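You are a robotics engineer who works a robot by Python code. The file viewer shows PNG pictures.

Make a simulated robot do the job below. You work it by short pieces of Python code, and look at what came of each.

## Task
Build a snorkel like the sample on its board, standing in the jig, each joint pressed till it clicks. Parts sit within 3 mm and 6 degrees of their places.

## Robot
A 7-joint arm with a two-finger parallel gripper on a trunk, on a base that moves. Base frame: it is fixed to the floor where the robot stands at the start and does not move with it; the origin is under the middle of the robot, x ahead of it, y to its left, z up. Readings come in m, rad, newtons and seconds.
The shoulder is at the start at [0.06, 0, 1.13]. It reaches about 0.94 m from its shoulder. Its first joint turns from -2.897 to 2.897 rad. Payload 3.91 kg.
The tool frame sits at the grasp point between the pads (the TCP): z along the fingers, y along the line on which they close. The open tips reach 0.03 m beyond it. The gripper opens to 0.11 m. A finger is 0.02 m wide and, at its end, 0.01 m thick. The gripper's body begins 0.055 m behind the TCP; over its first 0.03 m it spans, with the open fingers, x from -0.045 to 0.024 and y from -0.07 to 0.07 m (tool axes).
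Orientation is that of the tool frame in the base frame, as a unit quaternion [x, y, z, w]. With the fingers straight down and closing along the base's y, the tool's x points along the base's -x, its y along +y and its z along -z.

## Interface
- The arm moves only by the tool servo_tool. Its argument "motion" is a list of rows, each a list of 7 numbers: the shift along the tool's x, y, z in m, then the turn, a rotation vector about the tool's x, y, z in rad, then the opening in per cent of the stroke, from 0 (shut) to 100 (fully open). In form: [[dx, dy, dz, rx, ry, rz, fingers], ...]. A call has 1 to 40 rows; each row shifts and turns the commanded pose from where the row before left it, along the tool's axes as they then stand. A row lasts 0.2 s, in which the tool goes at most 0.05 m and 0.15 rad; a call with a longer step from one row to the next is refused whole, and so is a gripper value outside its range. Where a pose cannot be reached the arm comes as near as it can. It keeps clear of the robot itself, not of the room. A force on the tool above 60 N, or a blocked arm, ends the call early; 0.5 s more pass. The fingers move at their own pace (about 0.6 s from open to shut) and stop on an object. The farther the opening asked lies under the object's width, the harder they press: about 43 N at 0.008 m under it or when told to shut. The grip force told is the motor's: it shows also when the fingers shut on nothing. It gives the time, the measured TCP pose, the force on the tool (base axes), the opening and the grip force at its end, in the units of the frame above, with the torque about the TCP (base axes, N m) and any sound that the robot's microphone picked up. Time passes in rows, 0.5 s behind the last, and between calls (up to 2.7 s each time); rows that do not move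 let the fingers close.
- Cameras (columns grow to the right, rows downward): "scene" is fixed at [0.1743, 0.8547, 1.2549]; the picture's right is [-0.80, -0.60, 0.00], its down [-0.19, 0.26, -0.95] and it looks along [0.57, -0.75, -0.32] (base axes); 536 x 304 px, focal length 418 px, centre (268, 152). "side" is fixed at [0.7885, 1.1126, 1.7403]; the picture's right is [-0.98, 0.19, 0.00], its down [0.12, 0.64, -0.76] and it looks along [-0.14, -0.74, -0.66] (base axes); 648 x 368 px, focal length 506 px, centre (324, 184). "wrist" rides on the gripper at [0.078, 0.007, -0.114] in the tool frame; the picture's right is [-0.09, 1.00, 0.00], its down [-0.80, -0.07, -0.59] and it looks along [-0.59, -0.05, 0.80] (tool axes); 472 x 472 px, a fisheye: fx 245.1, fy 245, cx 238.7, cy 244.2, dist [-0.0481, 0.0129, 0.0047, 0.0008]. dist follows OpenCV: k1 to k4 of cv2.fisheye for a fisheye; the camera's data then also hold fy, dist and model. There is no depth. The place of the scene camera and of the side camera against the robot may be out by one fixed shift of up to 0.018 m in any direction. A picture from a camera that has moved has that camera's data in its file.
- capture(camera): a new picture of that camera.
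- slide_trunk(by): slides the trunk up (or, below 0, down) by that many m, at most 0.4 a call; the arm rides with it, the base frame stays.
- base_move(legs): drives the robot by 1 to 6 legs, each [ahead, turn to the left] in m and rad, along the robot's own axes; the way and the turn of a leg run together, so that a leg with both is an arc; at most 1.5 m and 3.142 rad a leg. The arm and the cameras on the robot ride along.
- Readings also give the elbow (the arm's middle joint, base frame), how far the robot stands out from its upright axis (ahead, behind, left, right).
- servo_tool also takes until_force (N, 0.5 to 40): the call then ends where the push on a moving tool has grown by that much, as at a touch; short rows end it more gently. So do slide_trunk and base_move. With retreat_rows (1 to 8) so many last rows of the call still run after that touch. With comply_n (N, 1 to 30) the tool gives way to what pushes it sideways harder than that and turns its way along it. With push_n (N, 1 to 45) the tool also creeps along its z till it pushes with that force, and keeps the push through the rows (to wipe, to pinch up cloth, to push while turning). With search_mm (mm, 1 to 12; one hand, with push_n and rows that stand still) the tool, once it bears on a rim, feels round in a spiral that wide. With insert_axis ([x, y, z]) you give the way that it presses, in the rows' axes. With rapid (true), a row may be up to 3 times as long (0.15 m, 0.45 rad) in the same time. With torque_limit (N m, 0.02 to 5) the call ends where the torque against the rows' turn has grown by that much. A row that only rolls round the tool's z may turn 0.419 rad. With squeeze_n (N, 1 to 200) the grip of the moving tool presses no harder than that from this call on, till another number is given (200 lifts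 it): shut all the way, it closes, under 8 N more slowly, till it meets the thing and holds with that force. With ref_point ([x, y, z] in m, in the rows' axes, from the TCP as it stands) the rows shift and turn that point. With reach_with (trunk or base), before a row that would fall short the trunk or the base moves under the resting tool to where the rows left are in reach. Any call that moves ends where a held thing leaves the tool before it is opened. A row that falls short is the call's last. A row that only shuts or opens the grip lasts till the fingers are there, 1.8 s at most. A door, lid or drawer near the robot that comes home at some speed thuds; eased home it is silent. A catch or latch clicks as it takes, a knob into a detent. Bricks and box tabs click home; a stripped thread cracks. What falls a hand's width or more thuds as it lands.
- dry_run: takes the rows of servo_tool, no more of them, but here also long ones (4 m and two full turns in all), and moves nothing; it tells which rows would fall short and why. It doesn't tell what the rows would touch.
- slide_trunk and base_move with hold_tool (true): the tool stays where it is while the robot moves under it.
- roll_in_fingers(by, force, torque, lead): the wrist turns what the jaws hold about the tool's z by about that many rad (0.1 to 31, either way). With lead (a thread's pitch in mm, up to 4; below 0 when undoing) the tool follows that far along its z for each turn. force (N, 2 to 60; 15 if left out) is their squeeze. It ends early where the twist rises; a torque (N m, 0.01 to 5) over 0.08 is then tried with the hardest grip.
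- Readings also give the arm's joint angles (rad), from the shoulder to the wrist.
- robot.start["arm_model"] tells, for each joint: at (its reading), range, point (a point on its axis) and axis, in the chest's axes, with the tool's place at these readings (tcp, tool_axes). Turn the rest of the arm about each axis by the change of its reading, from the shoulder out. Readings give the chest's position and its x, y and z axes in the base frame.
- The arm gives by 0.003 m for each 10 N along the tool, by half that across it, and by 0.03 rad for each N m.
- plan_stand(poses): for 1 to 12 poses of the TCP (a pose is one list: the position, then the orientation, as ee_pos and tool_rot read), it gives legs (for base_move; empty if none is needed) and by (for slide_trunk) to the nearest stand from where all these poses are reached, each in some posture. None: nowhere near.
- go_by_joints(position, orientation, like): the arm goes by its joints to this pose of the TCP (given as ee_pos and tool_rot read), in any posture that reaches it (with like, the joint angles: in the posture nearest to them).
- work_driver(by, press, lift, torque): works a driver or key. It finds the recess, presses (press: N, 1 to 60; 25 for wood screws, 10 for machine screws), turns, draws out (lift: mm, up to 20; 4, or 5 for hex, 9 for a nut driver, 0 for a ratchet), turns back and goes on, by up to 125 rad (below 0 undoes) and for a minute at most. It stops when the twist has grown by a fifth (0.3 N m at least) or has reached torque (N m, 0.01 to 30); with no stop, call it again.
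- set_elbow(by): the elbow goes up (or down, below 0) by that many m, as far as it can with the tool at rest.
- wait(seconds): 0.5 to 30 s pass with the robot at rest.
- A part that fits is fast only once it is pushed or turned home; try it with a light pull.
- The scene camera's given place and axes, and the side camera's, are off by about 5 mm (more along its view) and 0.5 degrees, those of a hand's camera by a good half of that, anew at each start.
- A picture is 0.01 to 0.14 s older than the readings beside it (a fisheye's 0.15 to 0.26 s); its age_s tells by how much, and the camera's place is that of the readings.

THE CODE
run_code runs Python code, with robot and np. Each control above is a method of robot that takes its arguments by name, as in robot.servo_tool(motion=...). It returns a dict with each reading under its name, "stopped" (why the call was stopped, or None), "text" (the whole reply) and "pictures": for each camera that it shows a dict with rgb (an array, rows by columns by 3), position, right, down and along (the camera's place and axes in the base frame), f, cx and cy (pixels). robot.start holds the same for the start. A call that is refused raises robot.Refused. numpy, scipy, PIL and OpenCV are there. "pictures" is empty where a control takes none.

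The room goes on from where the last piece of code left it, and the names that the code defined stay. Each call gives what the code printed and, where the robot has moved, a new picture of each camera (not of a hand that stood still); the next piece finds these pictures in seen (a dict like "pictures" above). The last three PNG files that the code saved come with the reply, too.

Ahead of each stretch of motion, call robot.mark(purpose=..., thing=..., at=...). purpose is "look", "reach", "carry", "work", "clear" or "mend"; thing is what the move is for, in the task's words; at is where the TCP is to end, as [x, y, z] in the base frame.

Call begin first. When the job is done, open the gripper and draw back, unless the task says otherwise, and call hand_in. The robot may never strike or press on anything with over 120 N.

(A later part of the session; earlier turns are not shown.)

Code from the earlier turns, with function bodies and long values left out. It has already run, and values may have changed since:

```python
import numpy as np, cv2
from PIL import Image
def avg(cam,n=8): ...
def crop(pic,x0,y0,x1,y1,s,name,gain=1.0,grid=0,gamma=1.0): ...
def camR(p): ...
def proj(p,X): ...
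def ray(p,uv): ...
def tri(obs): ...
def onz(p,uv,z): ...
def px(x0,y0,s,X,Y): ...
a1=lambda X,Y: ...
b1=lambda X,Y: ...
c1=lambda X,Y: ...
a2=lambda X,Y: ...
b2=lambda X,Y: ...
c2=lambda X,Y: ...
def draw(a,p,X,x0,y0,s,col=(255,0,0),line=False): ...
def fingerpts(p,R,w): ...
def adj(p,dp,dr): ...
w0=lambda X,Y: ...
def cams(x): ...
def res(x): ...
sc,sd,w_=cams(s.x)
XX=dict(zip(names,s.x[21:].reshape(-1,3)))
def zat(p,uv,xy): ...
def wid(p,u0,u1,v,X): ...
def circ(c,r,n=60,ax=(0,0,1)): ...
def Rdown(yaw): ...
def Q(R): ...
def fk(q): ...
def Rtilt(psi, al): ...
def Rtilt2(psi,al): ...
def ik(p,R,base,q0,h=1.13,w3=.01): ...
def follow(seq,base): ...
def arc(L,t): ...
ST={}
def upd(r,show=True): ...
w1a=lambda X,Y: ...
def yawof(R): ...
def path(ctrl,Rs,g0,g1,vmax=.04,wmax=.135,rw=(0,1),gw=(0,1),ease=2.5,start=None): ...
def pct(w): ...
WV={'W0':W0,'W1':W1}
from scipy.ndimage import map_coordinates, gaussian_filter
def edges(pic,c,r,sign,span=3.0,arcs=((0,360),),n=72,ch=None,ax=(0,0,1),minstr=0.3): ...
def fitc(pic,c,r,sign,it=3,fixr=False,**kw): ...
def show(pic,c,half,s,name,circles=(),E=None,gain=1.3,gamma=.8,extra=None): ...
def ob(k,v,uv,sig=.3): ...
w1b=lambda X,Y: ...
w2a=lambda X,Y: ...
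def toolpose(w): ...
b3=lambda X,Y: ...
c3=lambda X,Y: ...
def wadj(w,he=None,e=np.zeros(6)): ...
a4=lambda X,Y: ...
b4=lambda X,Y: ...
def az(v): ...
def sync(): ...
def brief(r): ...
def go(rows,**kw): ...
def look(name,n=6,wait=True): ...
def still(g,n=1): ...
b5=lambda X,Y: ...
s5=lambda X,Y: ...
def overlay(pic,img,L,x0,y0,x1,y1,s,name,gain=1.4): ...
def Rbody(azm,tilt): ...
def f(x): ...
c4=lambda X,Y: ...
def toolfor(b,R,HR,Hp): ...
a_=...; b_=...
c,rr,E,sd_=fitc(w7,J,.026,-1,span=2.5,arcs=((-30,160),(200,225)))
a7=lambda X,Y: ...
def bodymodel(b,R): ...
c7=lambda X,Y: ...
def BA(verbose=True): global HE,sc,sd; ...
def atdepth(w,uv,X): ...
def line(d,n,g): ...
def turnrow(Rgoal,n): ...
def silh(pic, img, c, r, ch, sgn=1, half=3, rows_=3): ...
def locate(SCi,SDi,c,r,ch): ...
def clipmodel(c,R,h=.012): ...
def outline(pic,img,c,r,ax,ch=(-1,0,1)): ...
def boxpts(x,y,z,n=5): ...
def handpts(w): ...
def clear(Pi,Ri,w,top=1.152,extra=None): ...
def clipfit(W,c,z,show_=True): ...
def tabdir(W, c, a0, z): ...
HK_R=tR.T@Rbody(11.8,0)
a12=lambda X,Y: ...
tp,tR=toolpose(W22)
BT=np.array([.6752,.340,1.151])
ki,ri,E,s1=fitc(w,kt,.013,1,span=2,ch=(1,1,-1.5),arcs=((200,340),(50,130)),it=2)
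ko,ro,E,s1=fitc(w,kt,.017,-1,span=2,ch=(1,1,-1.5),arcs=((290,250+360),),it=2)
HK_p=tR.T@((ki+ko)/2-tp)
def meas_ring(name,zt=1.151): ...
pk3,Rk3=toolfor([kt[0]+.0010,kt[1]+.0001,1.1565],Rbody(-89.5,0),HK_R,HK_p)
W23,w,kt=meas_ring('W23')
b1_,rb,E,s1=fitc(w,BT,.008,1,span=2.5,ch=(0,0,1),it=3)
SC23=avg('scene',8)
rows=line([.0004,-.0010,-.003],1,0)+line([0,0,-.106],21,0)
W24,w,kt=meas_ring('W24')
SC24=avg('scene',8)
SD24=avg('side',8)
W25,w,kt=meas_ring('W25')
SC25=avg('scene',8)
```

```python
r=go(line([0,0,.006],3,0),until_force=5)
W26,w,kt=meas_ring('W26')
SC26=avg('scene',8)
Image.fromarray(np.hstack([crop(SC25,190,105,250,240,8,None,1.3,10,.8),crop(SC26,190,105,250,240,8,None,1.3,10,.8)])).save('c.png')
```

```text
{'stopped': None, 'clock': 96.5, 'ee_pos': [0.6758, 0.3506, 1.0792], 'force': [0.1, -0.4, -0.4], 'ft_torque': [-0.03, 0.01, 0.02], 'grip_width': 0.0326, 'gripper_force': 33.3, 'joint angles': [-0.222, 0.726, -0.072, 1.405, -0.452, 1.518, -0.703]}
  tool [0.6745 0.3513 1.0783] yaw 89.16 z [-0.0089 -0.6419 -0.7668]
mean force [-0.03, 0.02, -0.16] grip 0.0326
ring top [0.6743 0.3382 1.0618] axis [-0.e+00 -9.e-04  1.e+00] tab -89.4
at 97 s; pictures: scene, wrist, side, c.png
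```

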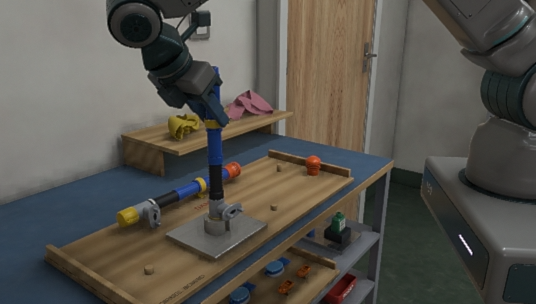

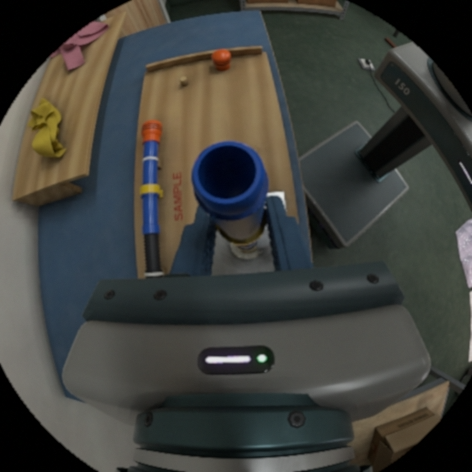

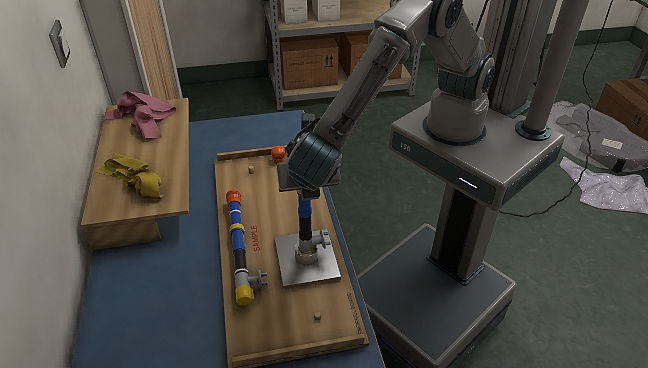

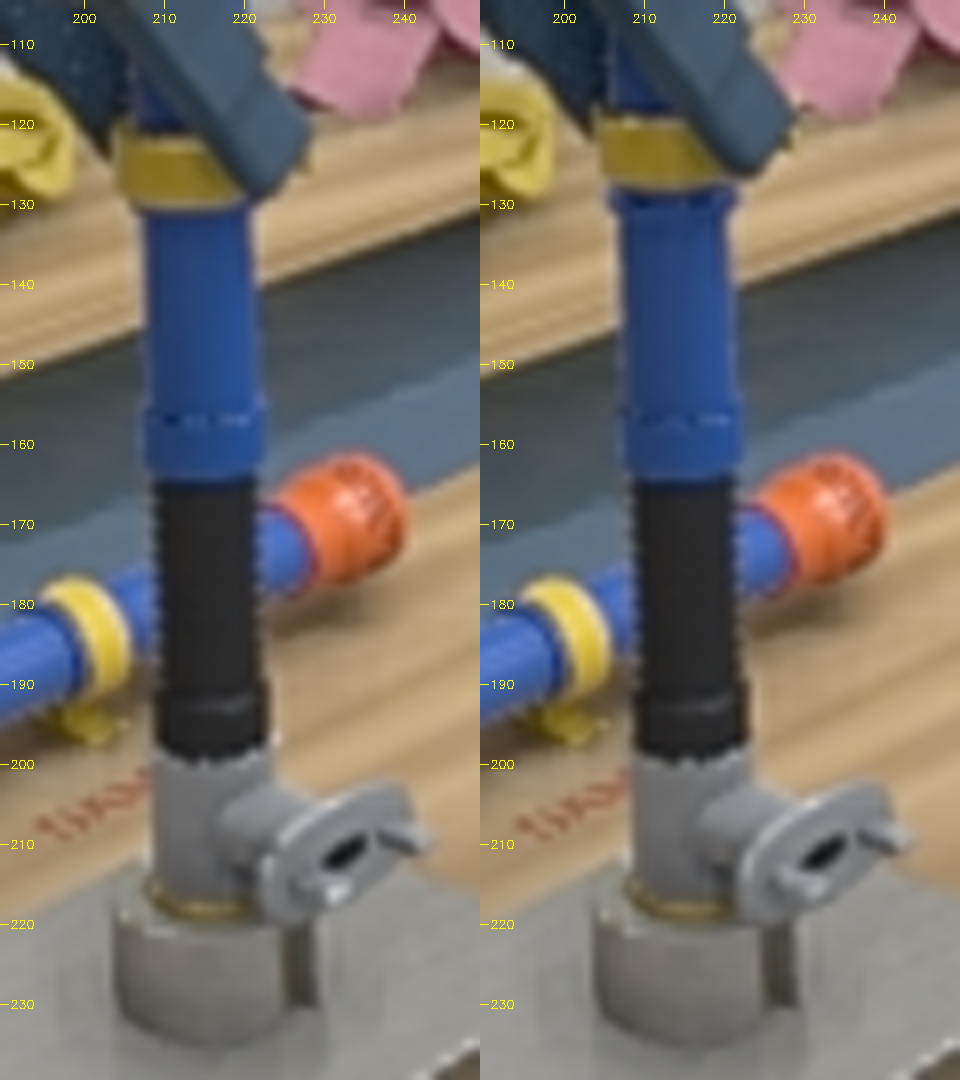

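```python
import matplotlib
def along_profile(pic,img,ax0,axd,r,t):
    # colour along the outline-facing line of the tube
    P_=ax0+np.outer(t,axd); d=pic['position']-P_; d-=np.outer(d@axd,axd); d/=np.linalg.norm(d,axis=1)[:,None]
    uv=proj(pic,P_+r*d); return np.stack([map_coordinates(img['f32'][:,:,c],[uv[:,1],uv[:,0]],order=1) for c in range(3)],1)
def cross(t,s,lo,hi):
    m=(t>=lo)&(t<=hi); g=np.abs(np.gradient(gaussian_filter(s,3)))[m]**3; return (g@t[m])/g.sum()
t=np.arange(0.10,0.47,.0002)
for v in('W12','W16','W24','W26','W19','W4'):
    pic=wadj(WV[v]); ax0=np.array([.8261,0,.8595]); axd=np.array([0,1.,0])
    c=along_profile(pic,WV[v],ax0,axd,.017,t); yel=c[:,0]+c[:,1]-2*c[:,2]
    c2_=along_profile(pic,WV[v],ax0,axd,.0138,t); blu=c2_[:,2]-c2_[:,0]
    a_,b_,e_=cross(t,yel,.230,.2425),cross(t,yel,.2425,.255),cross(t,blu,.305,.322)
    print(v,'clip faces',round(a_,4),round(b_,4),'barrel foot',round(e_,4),'foot to clip top',round(e_-a_,4),'to clip bottom',round(e_-b_,4))
t=np.arange(0.9,1.1,.0002)
c=along_profile(sc,SC25,np.array([.6752,.340,0]),np.array([0,0,1.]),.017,t); yel=c[:,0]+c[:,1]-2*c[:,2]
c2_=along_profile(sc,SC25,np.array([.6752,.340,0]),np.array([0,0,1.]),.0138,t); blu=c2_[:,2]-c2_[:,0]
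a_,b_,e_=cross(t,yel,1.05,1.062),cross(t,yel,1.037,1.05),cross(t,blu,.972,.986); print('built',a_,b_,e_,a_-e_,b_-e_)
```

```text
Traceback (most recent call last):
  File "code58", line 2, in <module>
    import matplotlib
ModuleNotFoundError: No module named 'matplotlib'
at 97 s; pictures: none, as the robot has not moved
```

```python
def along_profile(pic,img,ax0,axd,r,t):
    P_=ax0+np.outer(t,axd); d=pic['position']-P_; d-=np.outer(d@axd,axd); d/=np.linalg.norm(d,axis=1)[:,None]
    uv=proj(pic,P_+r*d); return np.stack([map_coordinates(img['f32'][:,:,c],[uv[:,1],uv[:,0]],order=1) for c in range(3)],1)
def cross(t,s,lo,hi):
    m=(t>=lo)&(t<=hi); g=np.abs(np.gradient(gaussian_filter(s,3)))[m]**3; return (g@t[m])/g.sum()
t=np.arange(0.10,0.47,.0002)
for v in('W12','W16','W24','W26','W19','W4'):
    pic=wadj(WV[v]); ax0=np.array([.8261,0,.8595]); axd=np.array([0,1.,0])
    c=along_profile(pic,WV[v],ax0,axd,.017,t); yel=c[:,0]+c[:,1]-2*c[:,2]
    c2_=along_profile(pic,WV[v],ax0,axd,.0138,t); blu=c2_[:,2]-c2_[:,0]
    a_,b_,e_=cross(t,yel,.230,.2425),cross(t,yel,.2425,.255),cross(t,blu,.305,.322)
    print(v,'clip faces',round(a_,4),round(b_,4),'barrel foot',round(e_,4),'foot to clip top',round(e_-a_,4),'to clip bottom',round(e_-b_,4))
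t=np.arange(0.9,1.1,.0002)
c=along_profile(sc,SC25,np.array([.6752,.340,0]),np.array([0,0,1.]),.017,t); yel=c[:,0]+c[:,1]-2*c[:,2]
c2_=along_profile(sc,SC25,np.array([.6752,.340,0]),np.array([0,0,1.]),.0138,t); blu=c2_[:,2]-c2_[:,0]
a_,b_,e_=cross(t,yel,1.05,1.062),cross(t,yel,1.037,1.05),cross(t,blu,.972,.986); print('built',a_,b_,e_,a_-e_,b_-e_)
```

```text
W12 clip faces 0.2368 0.2509 barrel foot 0.3147 foot to clip top 0.0778 to clip bottom 0.0638
W16 clip faces 0.2376 0.2518 barrel foot 0.3158 foot to clip top 0.0782 to clip bottom 0.064
W24 clip faces 0.2371 0.2516 barrel foot 0.3156 foot to clip top 0.0784 to clip bottom 0.064
W26 clip faces 0.2363 0.2507 barrel foot 0.3145 foot to clip top 0.0782 to clip bottom 0.0638
W19 clip faces 0.2386 0.2524 barrel foot 0.3162 foot to clip top 0.0776 to clip bottom 0.0638
W4 clip faces 0.2359 0.2503 barrel foot 0.3147 foot to clip top 0.0787 to clip bottom 0.0644
built 1.0586251437881864 1.0431270485676356 0.9783628376420432 0.08026230614614316 0.06476421092559237
at 97 s; pictures: none, as the robot has not moved
```

```python
r=go(line([.0004,.0006,-.004],1,0)+line([0,0,-.016],8,0),until_force=27,comply_n=4)
W27,w,kt=meas_ring('W27')
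SC27=avg('scene',8)
Image.fromarray(np.hstack([crop(SC25,190,105,250,240,8,None,1.3,10,.8),crop(SC27,190,105,250,240,8,None,1.3,10,.8)])).save('c.png')
```

```text
{'stopped': "stopped in row 9: the force on the tool changed by as much as was asked; the commanded pose now lies on the row's line, as far along as the tool got", 'clock': 99.3, 'ee_pos': [0.6767, 0.3529, 1.0726], 'force': [0.1, 0.1, -0.1], 'ft_torque': [-0.01, -0.02, -0.02], 'grip_width': 0.0326, 'gripper_force': 33.1, 'joint angles': [-0.227, 0.744, -0.075, 1.398, -0.457, 1.515, -0.691]}
  >> stopped in row 9: the force on the tool changed by as much as was asked; the commanded pose now lies on the row's line, as far along as the tool got
  tool [0.6761 0.353  1.0713] yaw 88.69 z [-0.003  -0.6484 -0.7613]
mean force [-0.11, 0.17, -0.09] grip 0.0326
ring top [0.6763 0.34   1.0551] axis [-0.0082  0.0078  0.9999] tab -89.5
at 100 s; pictures: scene, wrist, side, c.png
```

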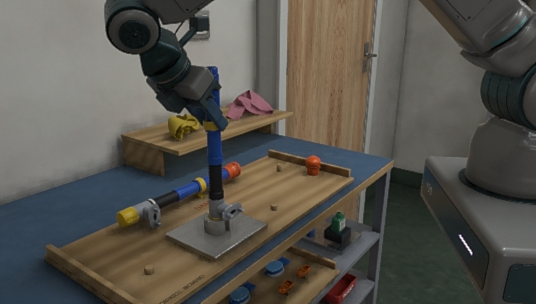

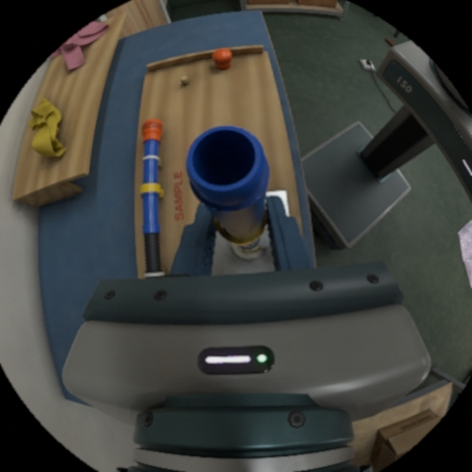

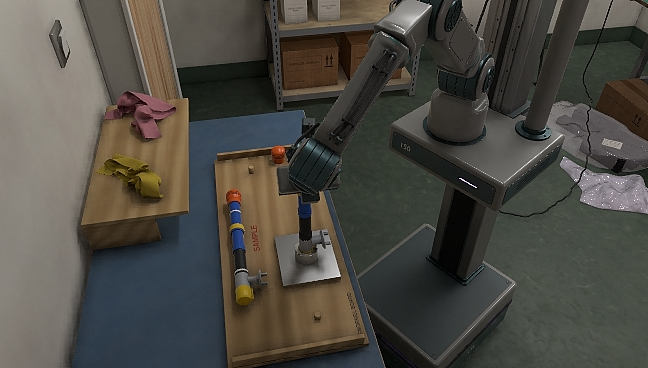

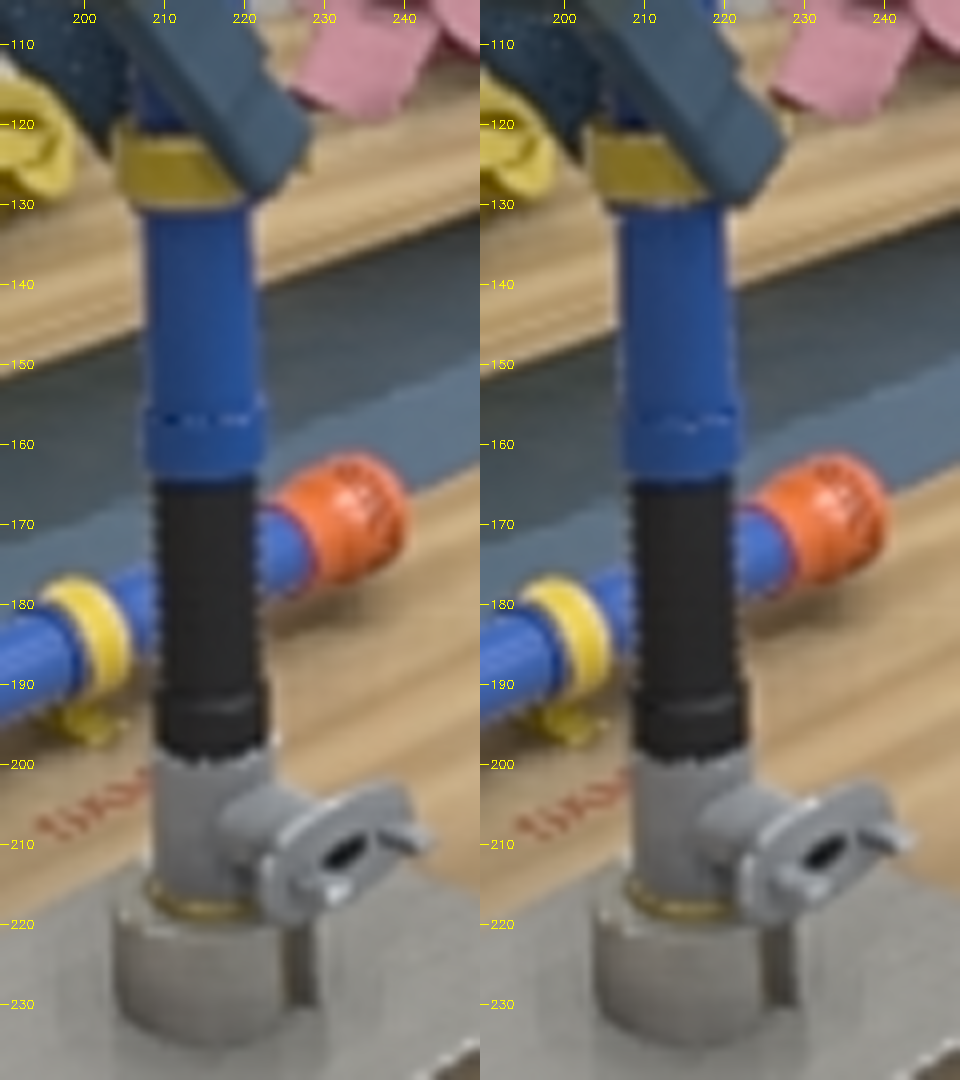

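```python
sync(); p=ST['p'].copy(); G=pct(.064); C=XX['cap']
robot.mark(purpose='clear',thing='snorkel yellow clip',at=(p+[0,0,.15]).tolist())
rows=path([p+[0,.004,.10],p+[0,0,.19],[0.685,0.16,1.21],[C[0],C[1],1.06],[C[0],C[1],0.935]],[Rdown(88)],G,G,rw=(.22,.85),vmax=.04,ease=3)
Pi,Ri=ST['plan']; print(len(rows),clear(Pi,Ri,.064)); print(np.round(Pi,3))
print(robot.dry_run(motion=rows)['text'])
```

```text
21 [(18, 212), (18, 219), (18, 239), (18, 272), (18, 312), (35, 352), (64, 382), (78, 384), (97, 375), (106, 363), (119, 348), (139, 330), (165, 311), (193, 289), (224, 266), (254, 239), (280, 208), (301, 173), (313, 135), (318, 102), (319, 82), (319, 75)]
[[ 6.760e-01  3.530e-01  1.072e+00]
 [ 6.760e-01  3.540e-01  1.078e+00]
 [ 6.760e-01  3.540e-01  1.098e+00]
 [ 6.760e-01  3.550e-01  1.132e+00]
 [ 6.760e-01  3.560e-01  1.172e+00]
 [ 6.760e-01  3.560e-01  1.212e+00]
 [ 6.770e-01  3.360e-01  1.242e+00]
 [ 6.790e-01  2.960e-01  1.244e+00]
 [ 6.810e-01  2.570e-01  1.236e+00]
 [ 6.820e-01  2.200e-01  1.224e+00]
 [ 6.840e-01  1.840e-01  1.209e+00]
 [ 6.850e-01  1.490e-01  1.192e+00]
 [ 6.870e-01  1.150e-01  1.172e+00]
 [ 6.880e-01  8.300e-02  1.151e+00]
 [ 6.890e-01  5.200e-02  1.127e+00]
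 [ 6.900e-01  2.300e-02  1.100e+00]
 [ 6.910e-01 -1.000e-03  1.068e+00]
 [ 6.920e-01 -1.900e-02  1.033e+00]
 [ 6.920e-01 -3.100e-02  9.950e-01]
 [ 6.920e-01 -3.600e-02  9.620e-01]
 [ 6.930e-01 -3.700e-02  9.420e-01]
 [ 6.930e-01 -3.700e-02  9.350e-01]]
every row is in reach
at 100 s; pictures: scene, wrist, side
```

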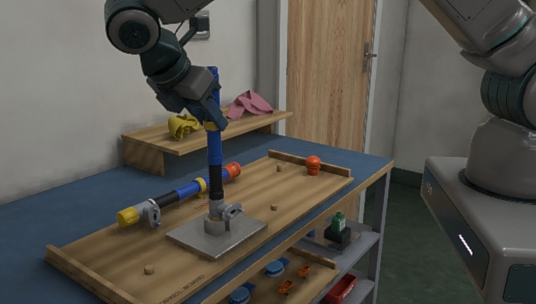

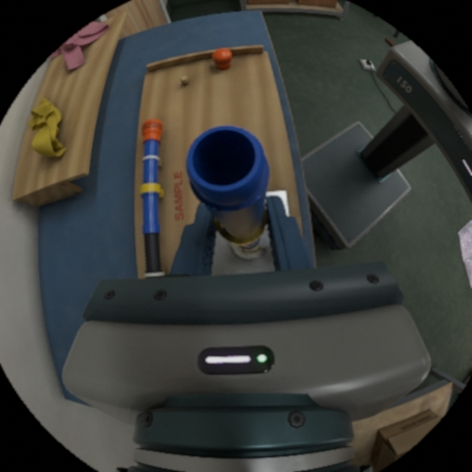

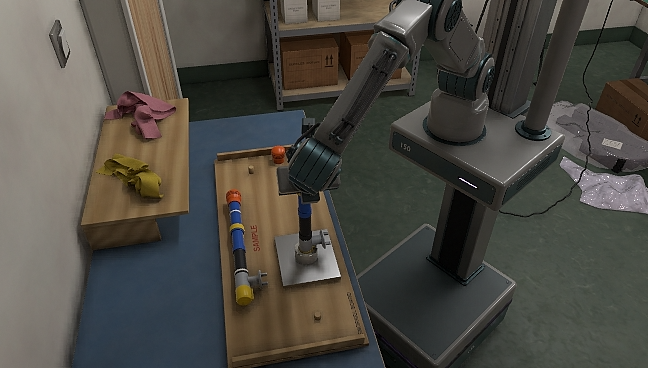

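```python
r=robot.servo_tool(motion=still(G)); brief(r)
robot.mark(purpose='reach',thing='snorkel orange top',at=[float(C[0]),float(C[1]),0.881])
r=go(rows)
W28=look('W28'); w=wadj(W28)
a=show(w,C,50,9,'a.png',[(C,.019),(C*[1,1,0]+[0,0,.83],.0145)],gain=1.3,gamma=.8)
SC28=avg('scene',8); SD28=avg('side',8)
Image.fromarray(np.hstack([crop(SC28,190,55,250,240,5,None,1.3,10,.8),crop(SD28,280,135,342,289,6,None,1.3,10,.8)[:925].repeat(1,0) if False else cv2.resize(crop(SD28,280,135,342,289,6,None,1.3,10,.8),(372,925))])).save('c.png')
```

```text
{'stopped': None, 'clock': 100.4, 'ee_pos': [0.6756, 0.3538, 1.0714], 'force': [-0.3, 0.5, 0.0], 'ft_torque': [0.0, -0.03, 0.02], 'grip_width': 0.0638, 'gripper_force': 0.1, 'joint angles': [-0.229, 0.744, -0.075, 1.396, -0.457, 1.517, -0.691]}
  >> mean force: [0.12, -0.18, -0.25]
{'stopped': None, 'clock': 105.0, 'ee_pos': [0.692, -0.0356, 0.9363], 'force': [-0.4, -0.2, -0.5], 'ft_torque': [0.03, -0.02, -0.01], 'grip_width': 0.0638, 'gripper_force': 0.1, 'joint angles': [0.716, 0.634, -0.122, 1.939, 0.134, 0.581, -1.906]}
  tool [ 0.6913 -0.0356  0.9347] yaw 87.88 z [-5.1e-03  8.0e-04 -1.0e+00]
mean force [0.15, -0.39, 0.08] grip 0.0638
a.png origin 187 136 9
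at 106 s; pictures: scene, wrist, side, a.png, c.png
```

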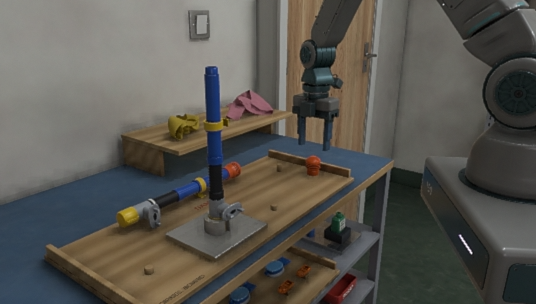

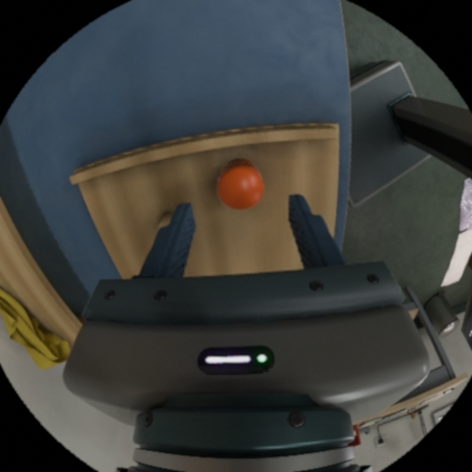

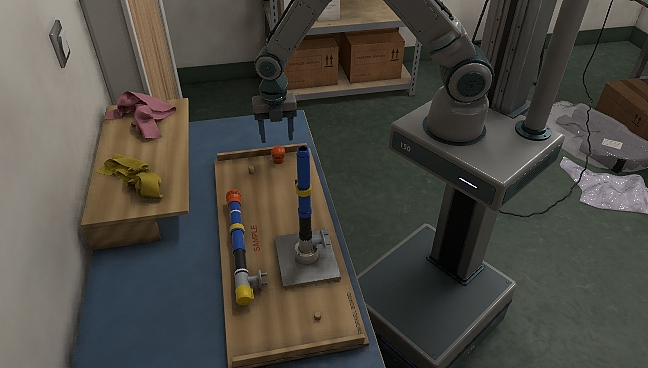

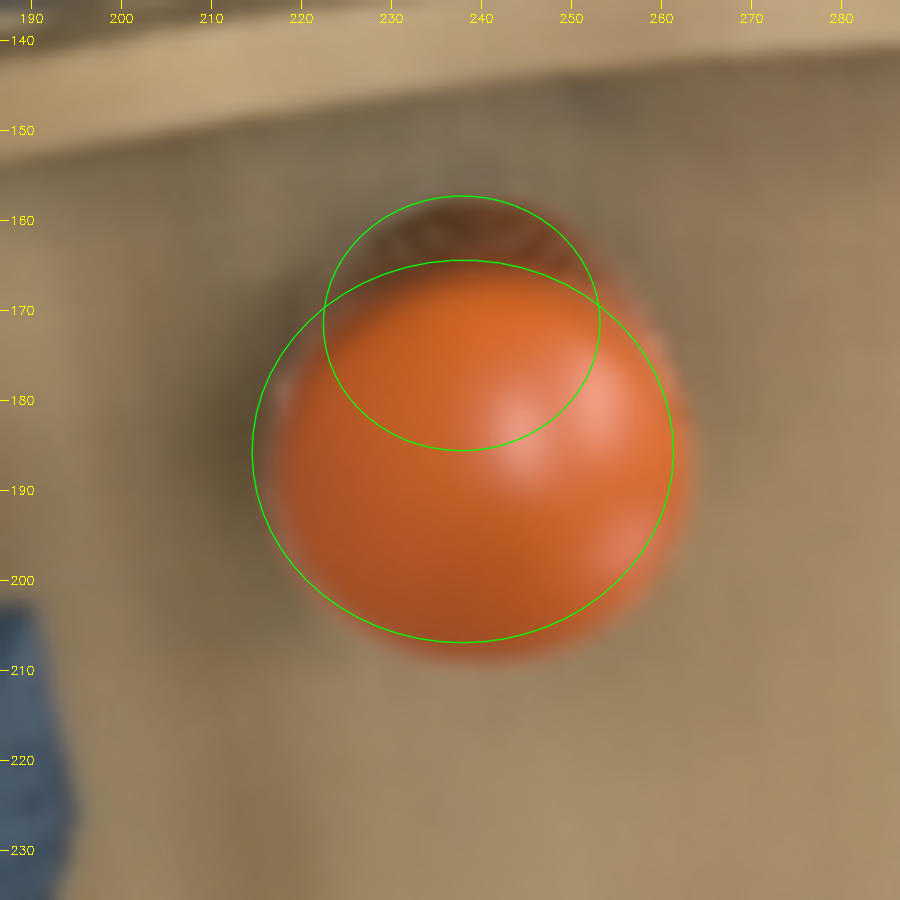

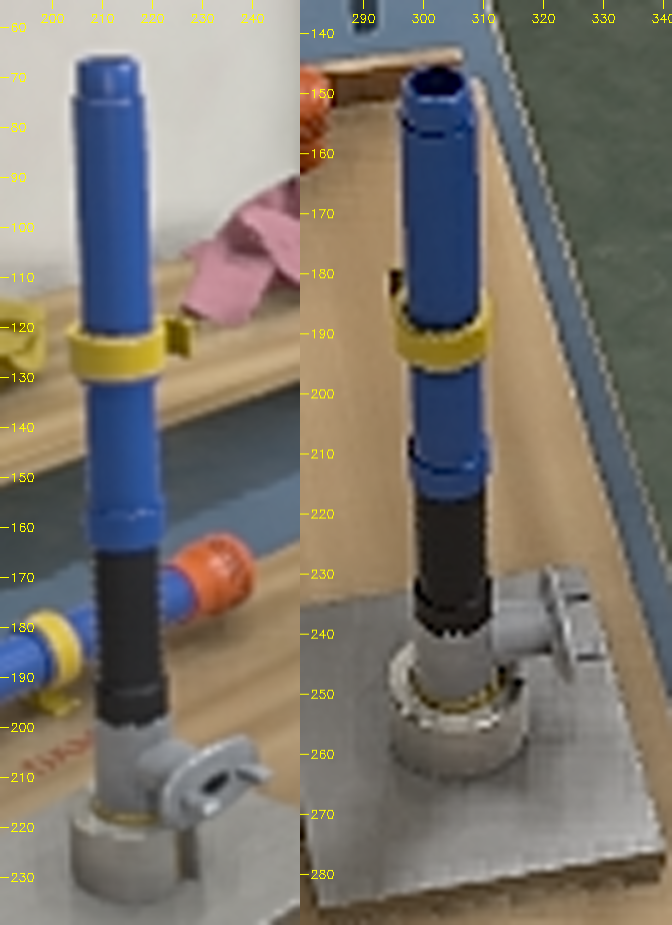

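```python
cn,rr,E,s1=fitc(w,C*[1,1,0]+[-.0019,0,.8305],.0145,-1,span=2,ch=(1,-1,0),arcs=((225,315),),fixr=True); print('foot',cn,s1)
cw,rr,E,s1=fitc(w,C+[-.0019,0,0],.019,-1,span=2.5,ch=(1,-1,0),arcs=((-25,25),(155,205)),fixr=True); print('sides',cw,s1)
cd_,rr,E,s1=fitc(w,C+[-.0019,0,0],.019,-1,span=3,ch=(1,-1,0),arcs=((-20,200),)); print('dome',cd_,rr,s1)
rows=path([[cw[0],-.0367,.8805]],[Rdown(88)],G,G,vmax=.016)
r=go(rows+still(0,1),squeeze_n=25)
W29=look('W29'); w=wadj(W29); tp,tR=toolpose(W29)
a=show(w,C,55,9,'a.png',[(np.array([cw[0],-.0367,.862]),.019),(np.array([cw[0],-.0367,.8305]),.0145)],gain=1.3,gamma=.8)
SC29=avg('scene',8); crop(SC29,290,130,340,185,16,'b.png',1.3,10,.8)
```

```text
foot [ 0.69051411 -0.03683519  0.8305    ] 0.18773121267557347
sides [ 0.69100363 -0.03515337  0.86615489] 0.1491159936924808
dome [ 0.69107053 -0.03478091  0.86615489] 0.01891557623674518 0.11826217533272931
{'stopped': None, 'clock': 108.4, 'ee_pos': [0.6901, -0.038, 0.88], 'force': [-0.2, 0.5, 0.2], 'ft_torque': [0.05, 0.01, -0.01], 'grip_width': 0.0363, 'gripper_force': 23.3, 'joint angles': [0.738, 0.749, -0.094, 1.943, 0.141, 0.457, -1.913]}
  tool [ 0.6913 -0.0368  0.8798] yaw 87.74 z [-0.002  -0.0017 -1.    ]
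mean force [-0.3, -0.18, 0.18] grip 0.0363
a.png origin 183 168 9
at 109 s; pictures: scene, wrist, side, a.png, b.png
```

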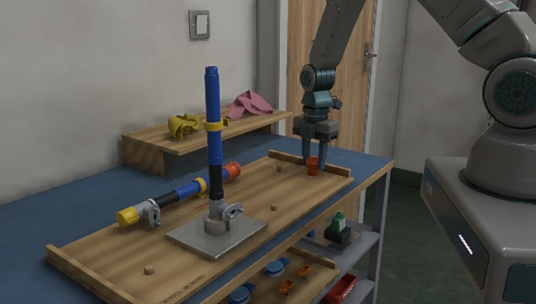

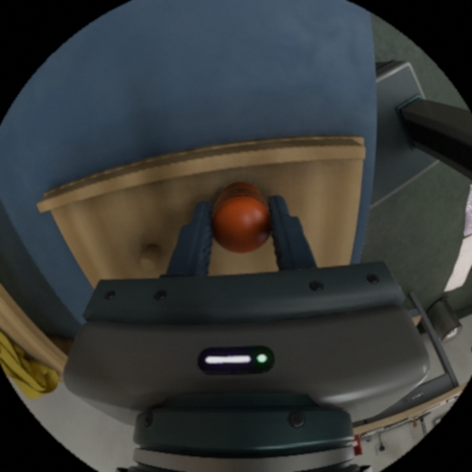

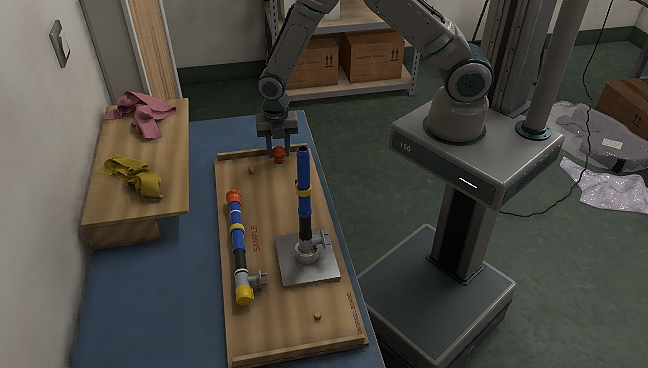

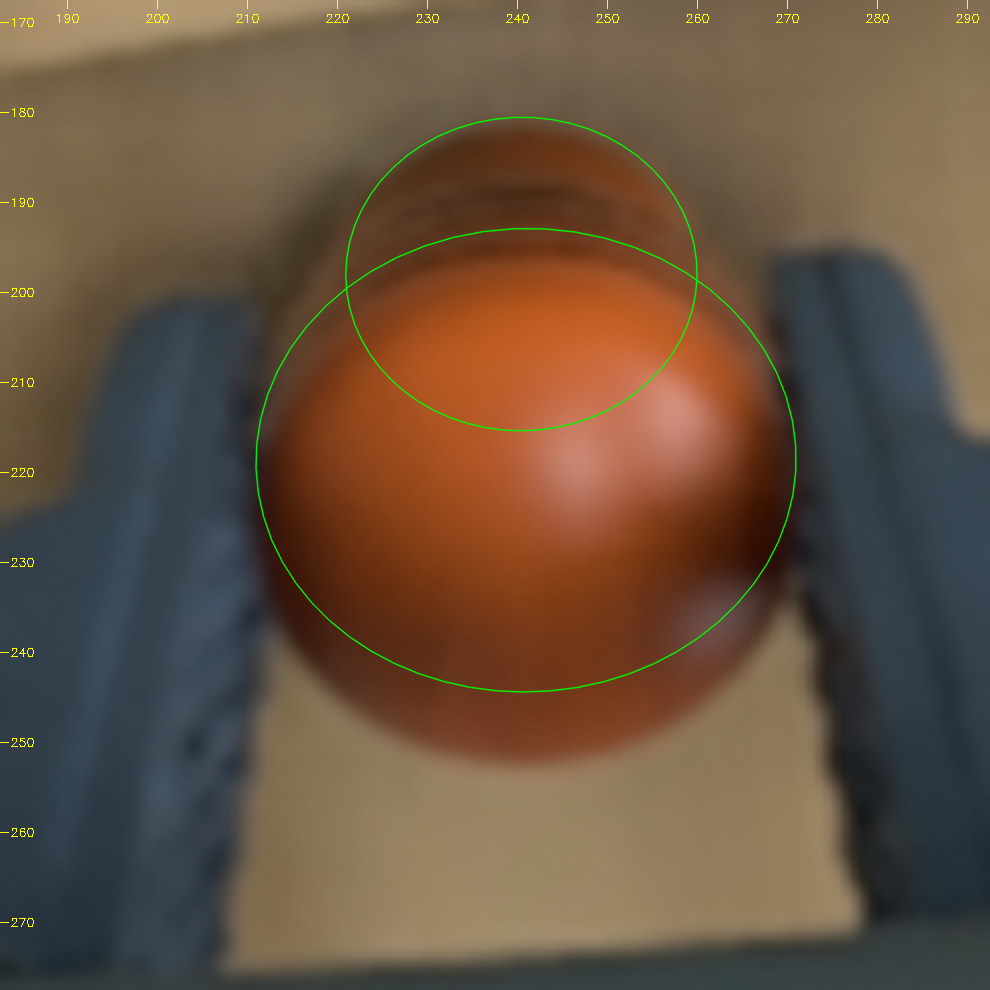

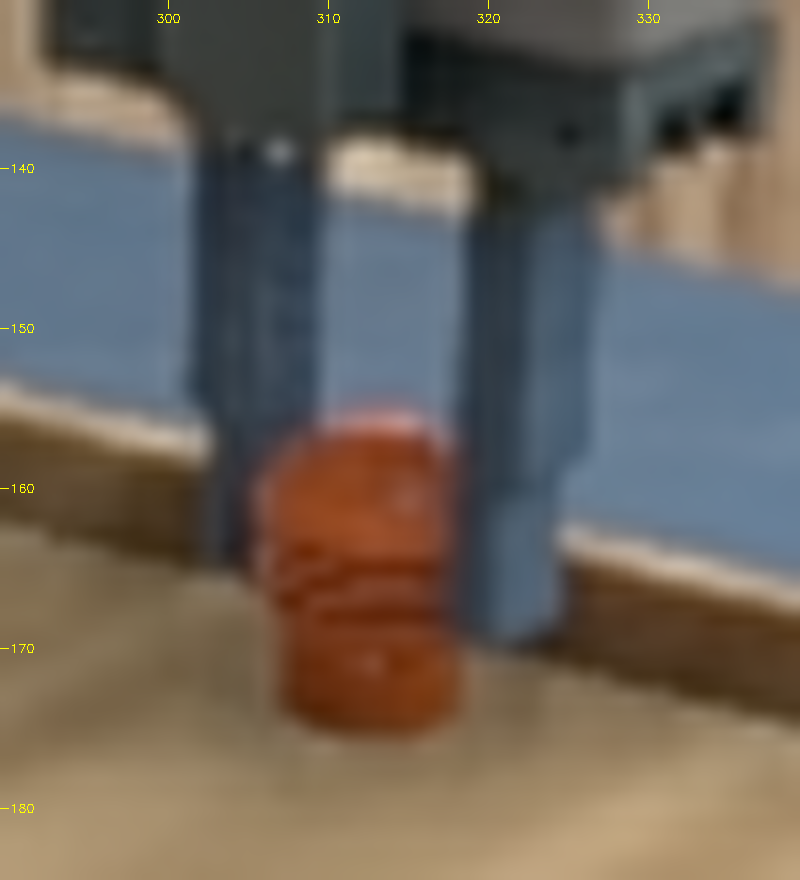

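```python
HC=tR.T@(np.array([cw[0],-.0360,.8305])-tp); print(HC)
for z,r_ in((1.145,.0105),(1.12,.0122),(1.08,.0122)): print(z,locate(SC28,SD28,[.675,.340,z],r_,(1,.5,0)))
sync(); p=ST['p'].copy()
BT=np.array([.6755,.3402,1.151])
goal=BT+[0,0,.022]-Rdown(80)@HC
robot.mark(purpose='carry',thing='snorkel orange top',at=(goal-[0,0,.034]).tolist())
rows=path([p+[0,0,.12],[0.685,0.13,1.22],goal+[0,0,.035],goal],[Rdown(80)],0,0,rw=(.15,.95),vmax=.035,ease=3)
Pi,Ri=ST['plan']; print(len(rows),clear(Pi,Ri,.036,extra=circ(HC,.015)))
r=go(rows)
W30=look('W30'); w=wadj(W30); tp,tR=toolpose(W30); foot=tp+tR@HC; print('foot',foot)
SC30=avg('scene',10); SD30=avg('side',10)
for z,r_ in((1.145,.0105),(1.12,.0122),(1.08,.0122)): print(z,locate(SC30,SD30,[.675,.340,z],r_,(1,.5,0)))
print('cap',locate(SC30,SD30,foot+[0,0,.006],.014,(-1,1,1)))
a=show(w,BT,50,10,'a.png',[(BT,.0105),(BT-[0,0,.012],.0122),(foot,.014)],gain=1.3,gamma=.8)
crop(W30,190,110,290,210,10,'b.png',1.3,10,.8)
Image.fromarray(np.hstack([crop(SC30,185,10,240,90,10,None,1.3,10,.8),crop(SD30,275,100,330,180,10,None,1.3,10,.8)])).save('c.png')
```

```text
[-0.0008438   0.00025174  0.04925666]
1.145 (array([0.6753, 0.3402]), array([-0.0003, -0.0003]), array([0.0106, 0.0113]))
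1.12 (array([0.6751, 0.3399]), array([-0.0001, -0.0002]), array([0.0122, 0.0125]))
1.08 (array([0.6757, 0.3398]), array([-0.0004, -0.0007]), array([0.012 , 0.0127]))
21 [(318, 0), (318, 6), (318, 23), (315, 50), (308, 83), (299, 115), (286, 146), (271, 175), (253, 204), (234, 231), (216, 257), (200, 281), (185, 303), (169, 323), (141, 339), (113, 351), (86, 359), (61, 364), (45, 366), (38, 360), (27, 348), (21, 343)]
{'stopped': None, 'clock': 113.6, 'ee_pos': [0.6739, 0.3382, 1.2215], 'force': [0.0, -1.2, -0.1], 'ft_torque': [0.0, 0.0, 0.02], 'grip_width': 0.0363, 'gripper_force': 23.8, 'joint angles': [0.058, 0.333, 0.04, 1.491, -0.017, 1.318, -0.867]}
  tool [0.6724 0.3396 1.2211] yaw 80.56 z [ 0.0043 -0.0029 -1.    ]
mean force [-0.05, 0.1, 0.05] grip 0.0363
foot [0.67254991 0.34013753 1.17188614]
1.145 (array([0.6753, 0.3402]), array([-0.0003, -0.0003]), array([0.0106, 0.0113]))
1.12 (array([0.6752, 0.34  ]), array([-0.0001, -0.0002]), array([0.0122, 0.0125]))
1.08 (array([0.6757, 0.3398]), array([-0.0004, -0.0007]), array([0.012 , 0.0127]))
cap (array([0.6738, 0.3396]), array([-0.0005, -0.0013]), array([0.0152, 0.0145]))
a.png origin 186 139 10
at 114 s; pictures: scene, wrist, side, a.png, b.png, c.png
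```

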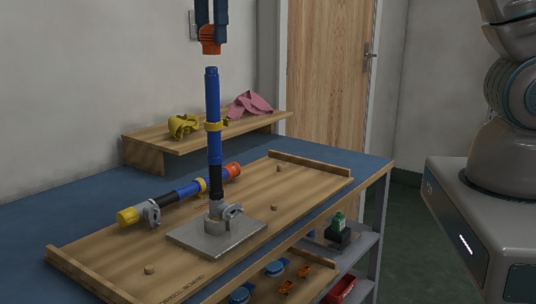

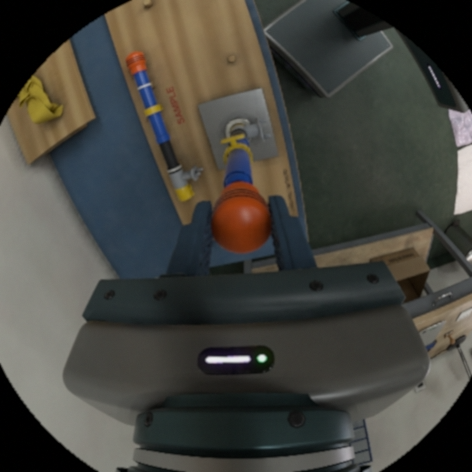

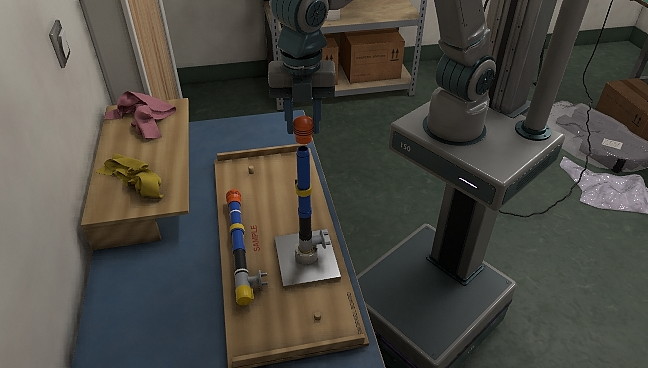

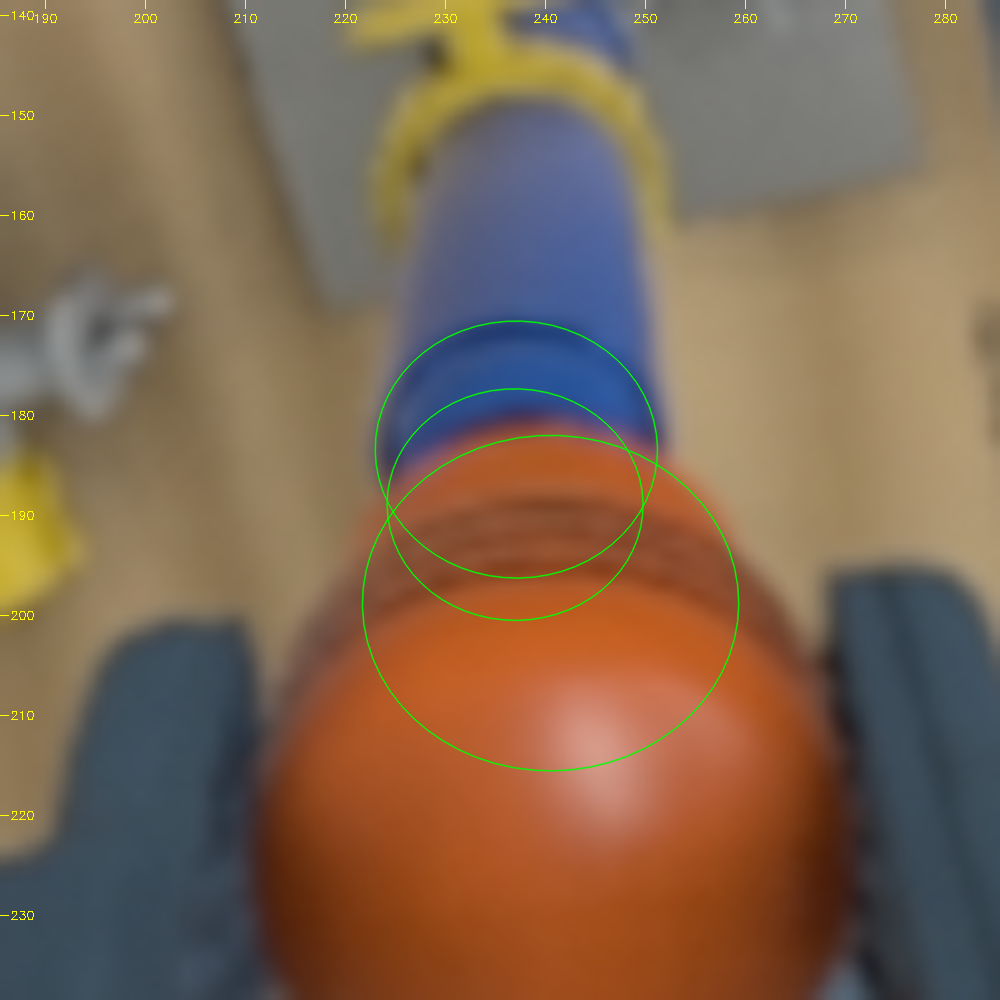

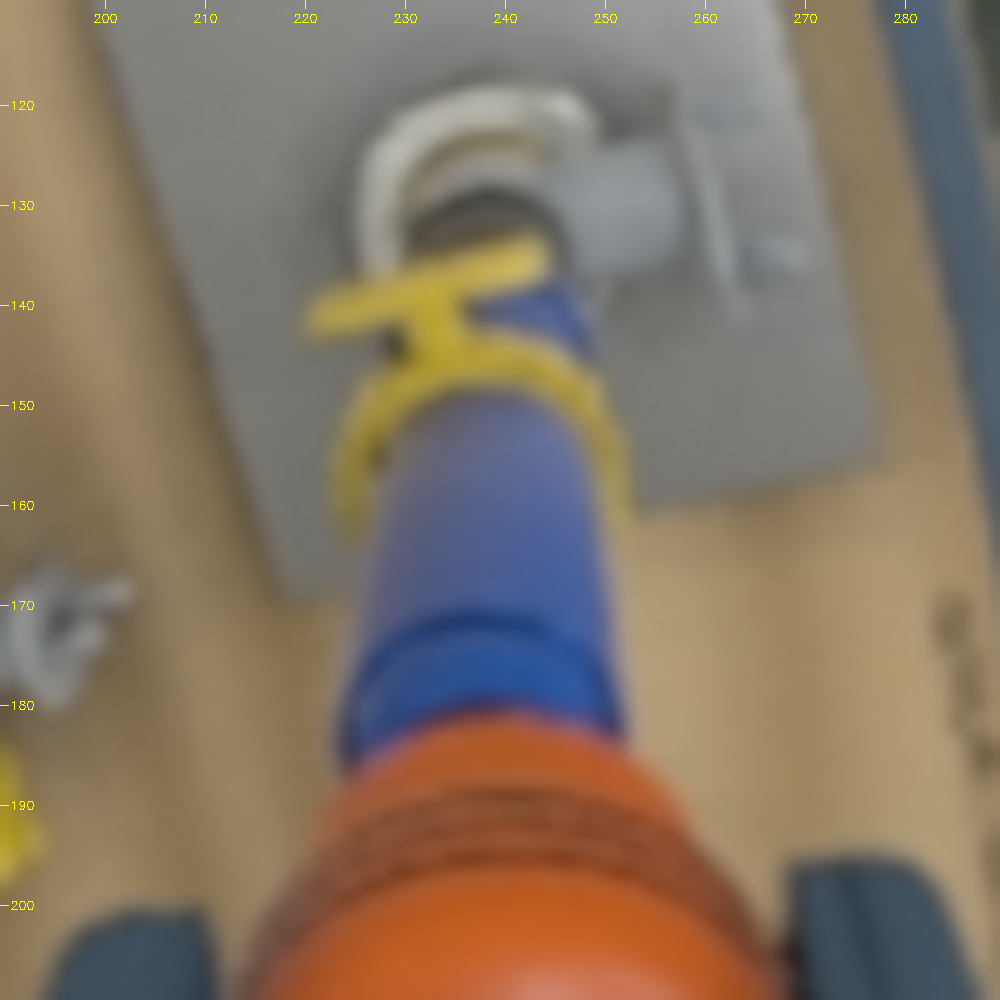

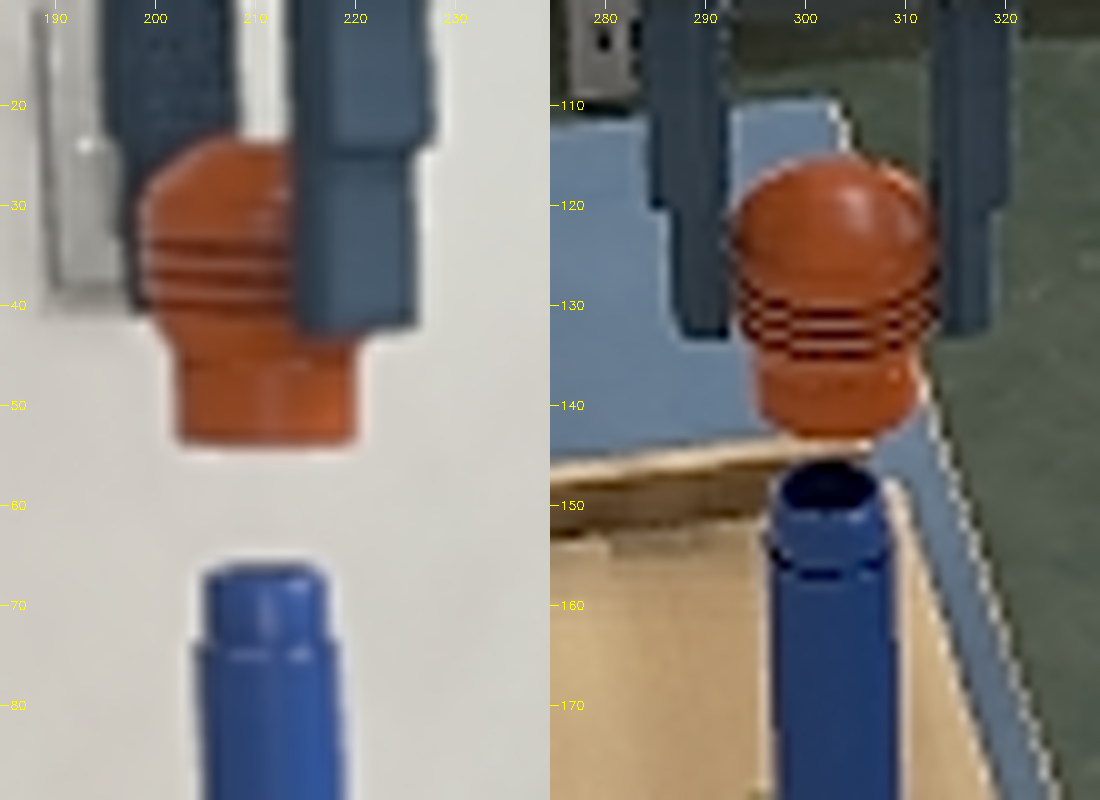

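```python
sync()
rows=path([ST['p']+[.0012,.0002,-.017]],[Rdown(80.5)],0,0,vmax=.008,ease=1.5)
r=go(rows,until_force=4)
W31=look('W31'); w=wadj(W31); tp,tR=toolpose(W31); foot=tp+tR@HC; print('foot',foot)
SC31=avg('scene',10); SD31=avg('side',10)
for z,r_ in((1.145,.0105),(1.12,.0122)): print(z,locate(SC31,SD31,[.675,.340,z],r_,(1,.5,0)))
print('cap',locate(SC31,SD31,foot+[0,0,.006],.0147,(-1,1,1)))
Image.fromarray(np.hstack([crop(SC31,190,20,235,85,12,None,1.3,10,.8),crop(SD31,280,110,325,175,12,None,1.3,10,.8)])).save('c.png')
```

```text
{'stopped': None, 'clock': 115.3, 'ee_pos': [0.6739, 0.3379, 1.2058], 'force': [0.9, 0.5, 0.2], 'ft_torque': [0.04, -0.01, -0.01], 'grip_width': 0.0363, 'gripper_force': 23.6, 'joint angles': [0.063, 0.342, 0.04, 1.524, -0.01, 1.278, -0.866]}
  tool [0.6743 0.3386 1.2059] yaw 80.04 z [-0.0013  0.0028 -1.    ]
mean force [-0.19, -0.03, -0.12] grip 0.0363
foot [0.67439732 0.33946549 1.15685895]
1.145 (array([0.6753, 0.3402]), array([-0.0003, -0.0002]), array([0.0106, 0.0113]))
1.12 (array([0.6751, 0.34  ]), array([-0.0001, -0.0001]), array([0.0122, 0.0125]))
cap (array([0.673 , 0.3407]), array([0.0001, 0.0015]), array([0.0149, 0.0164]))
at 116 s; pictures: scene, wrist, side, c.png
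```

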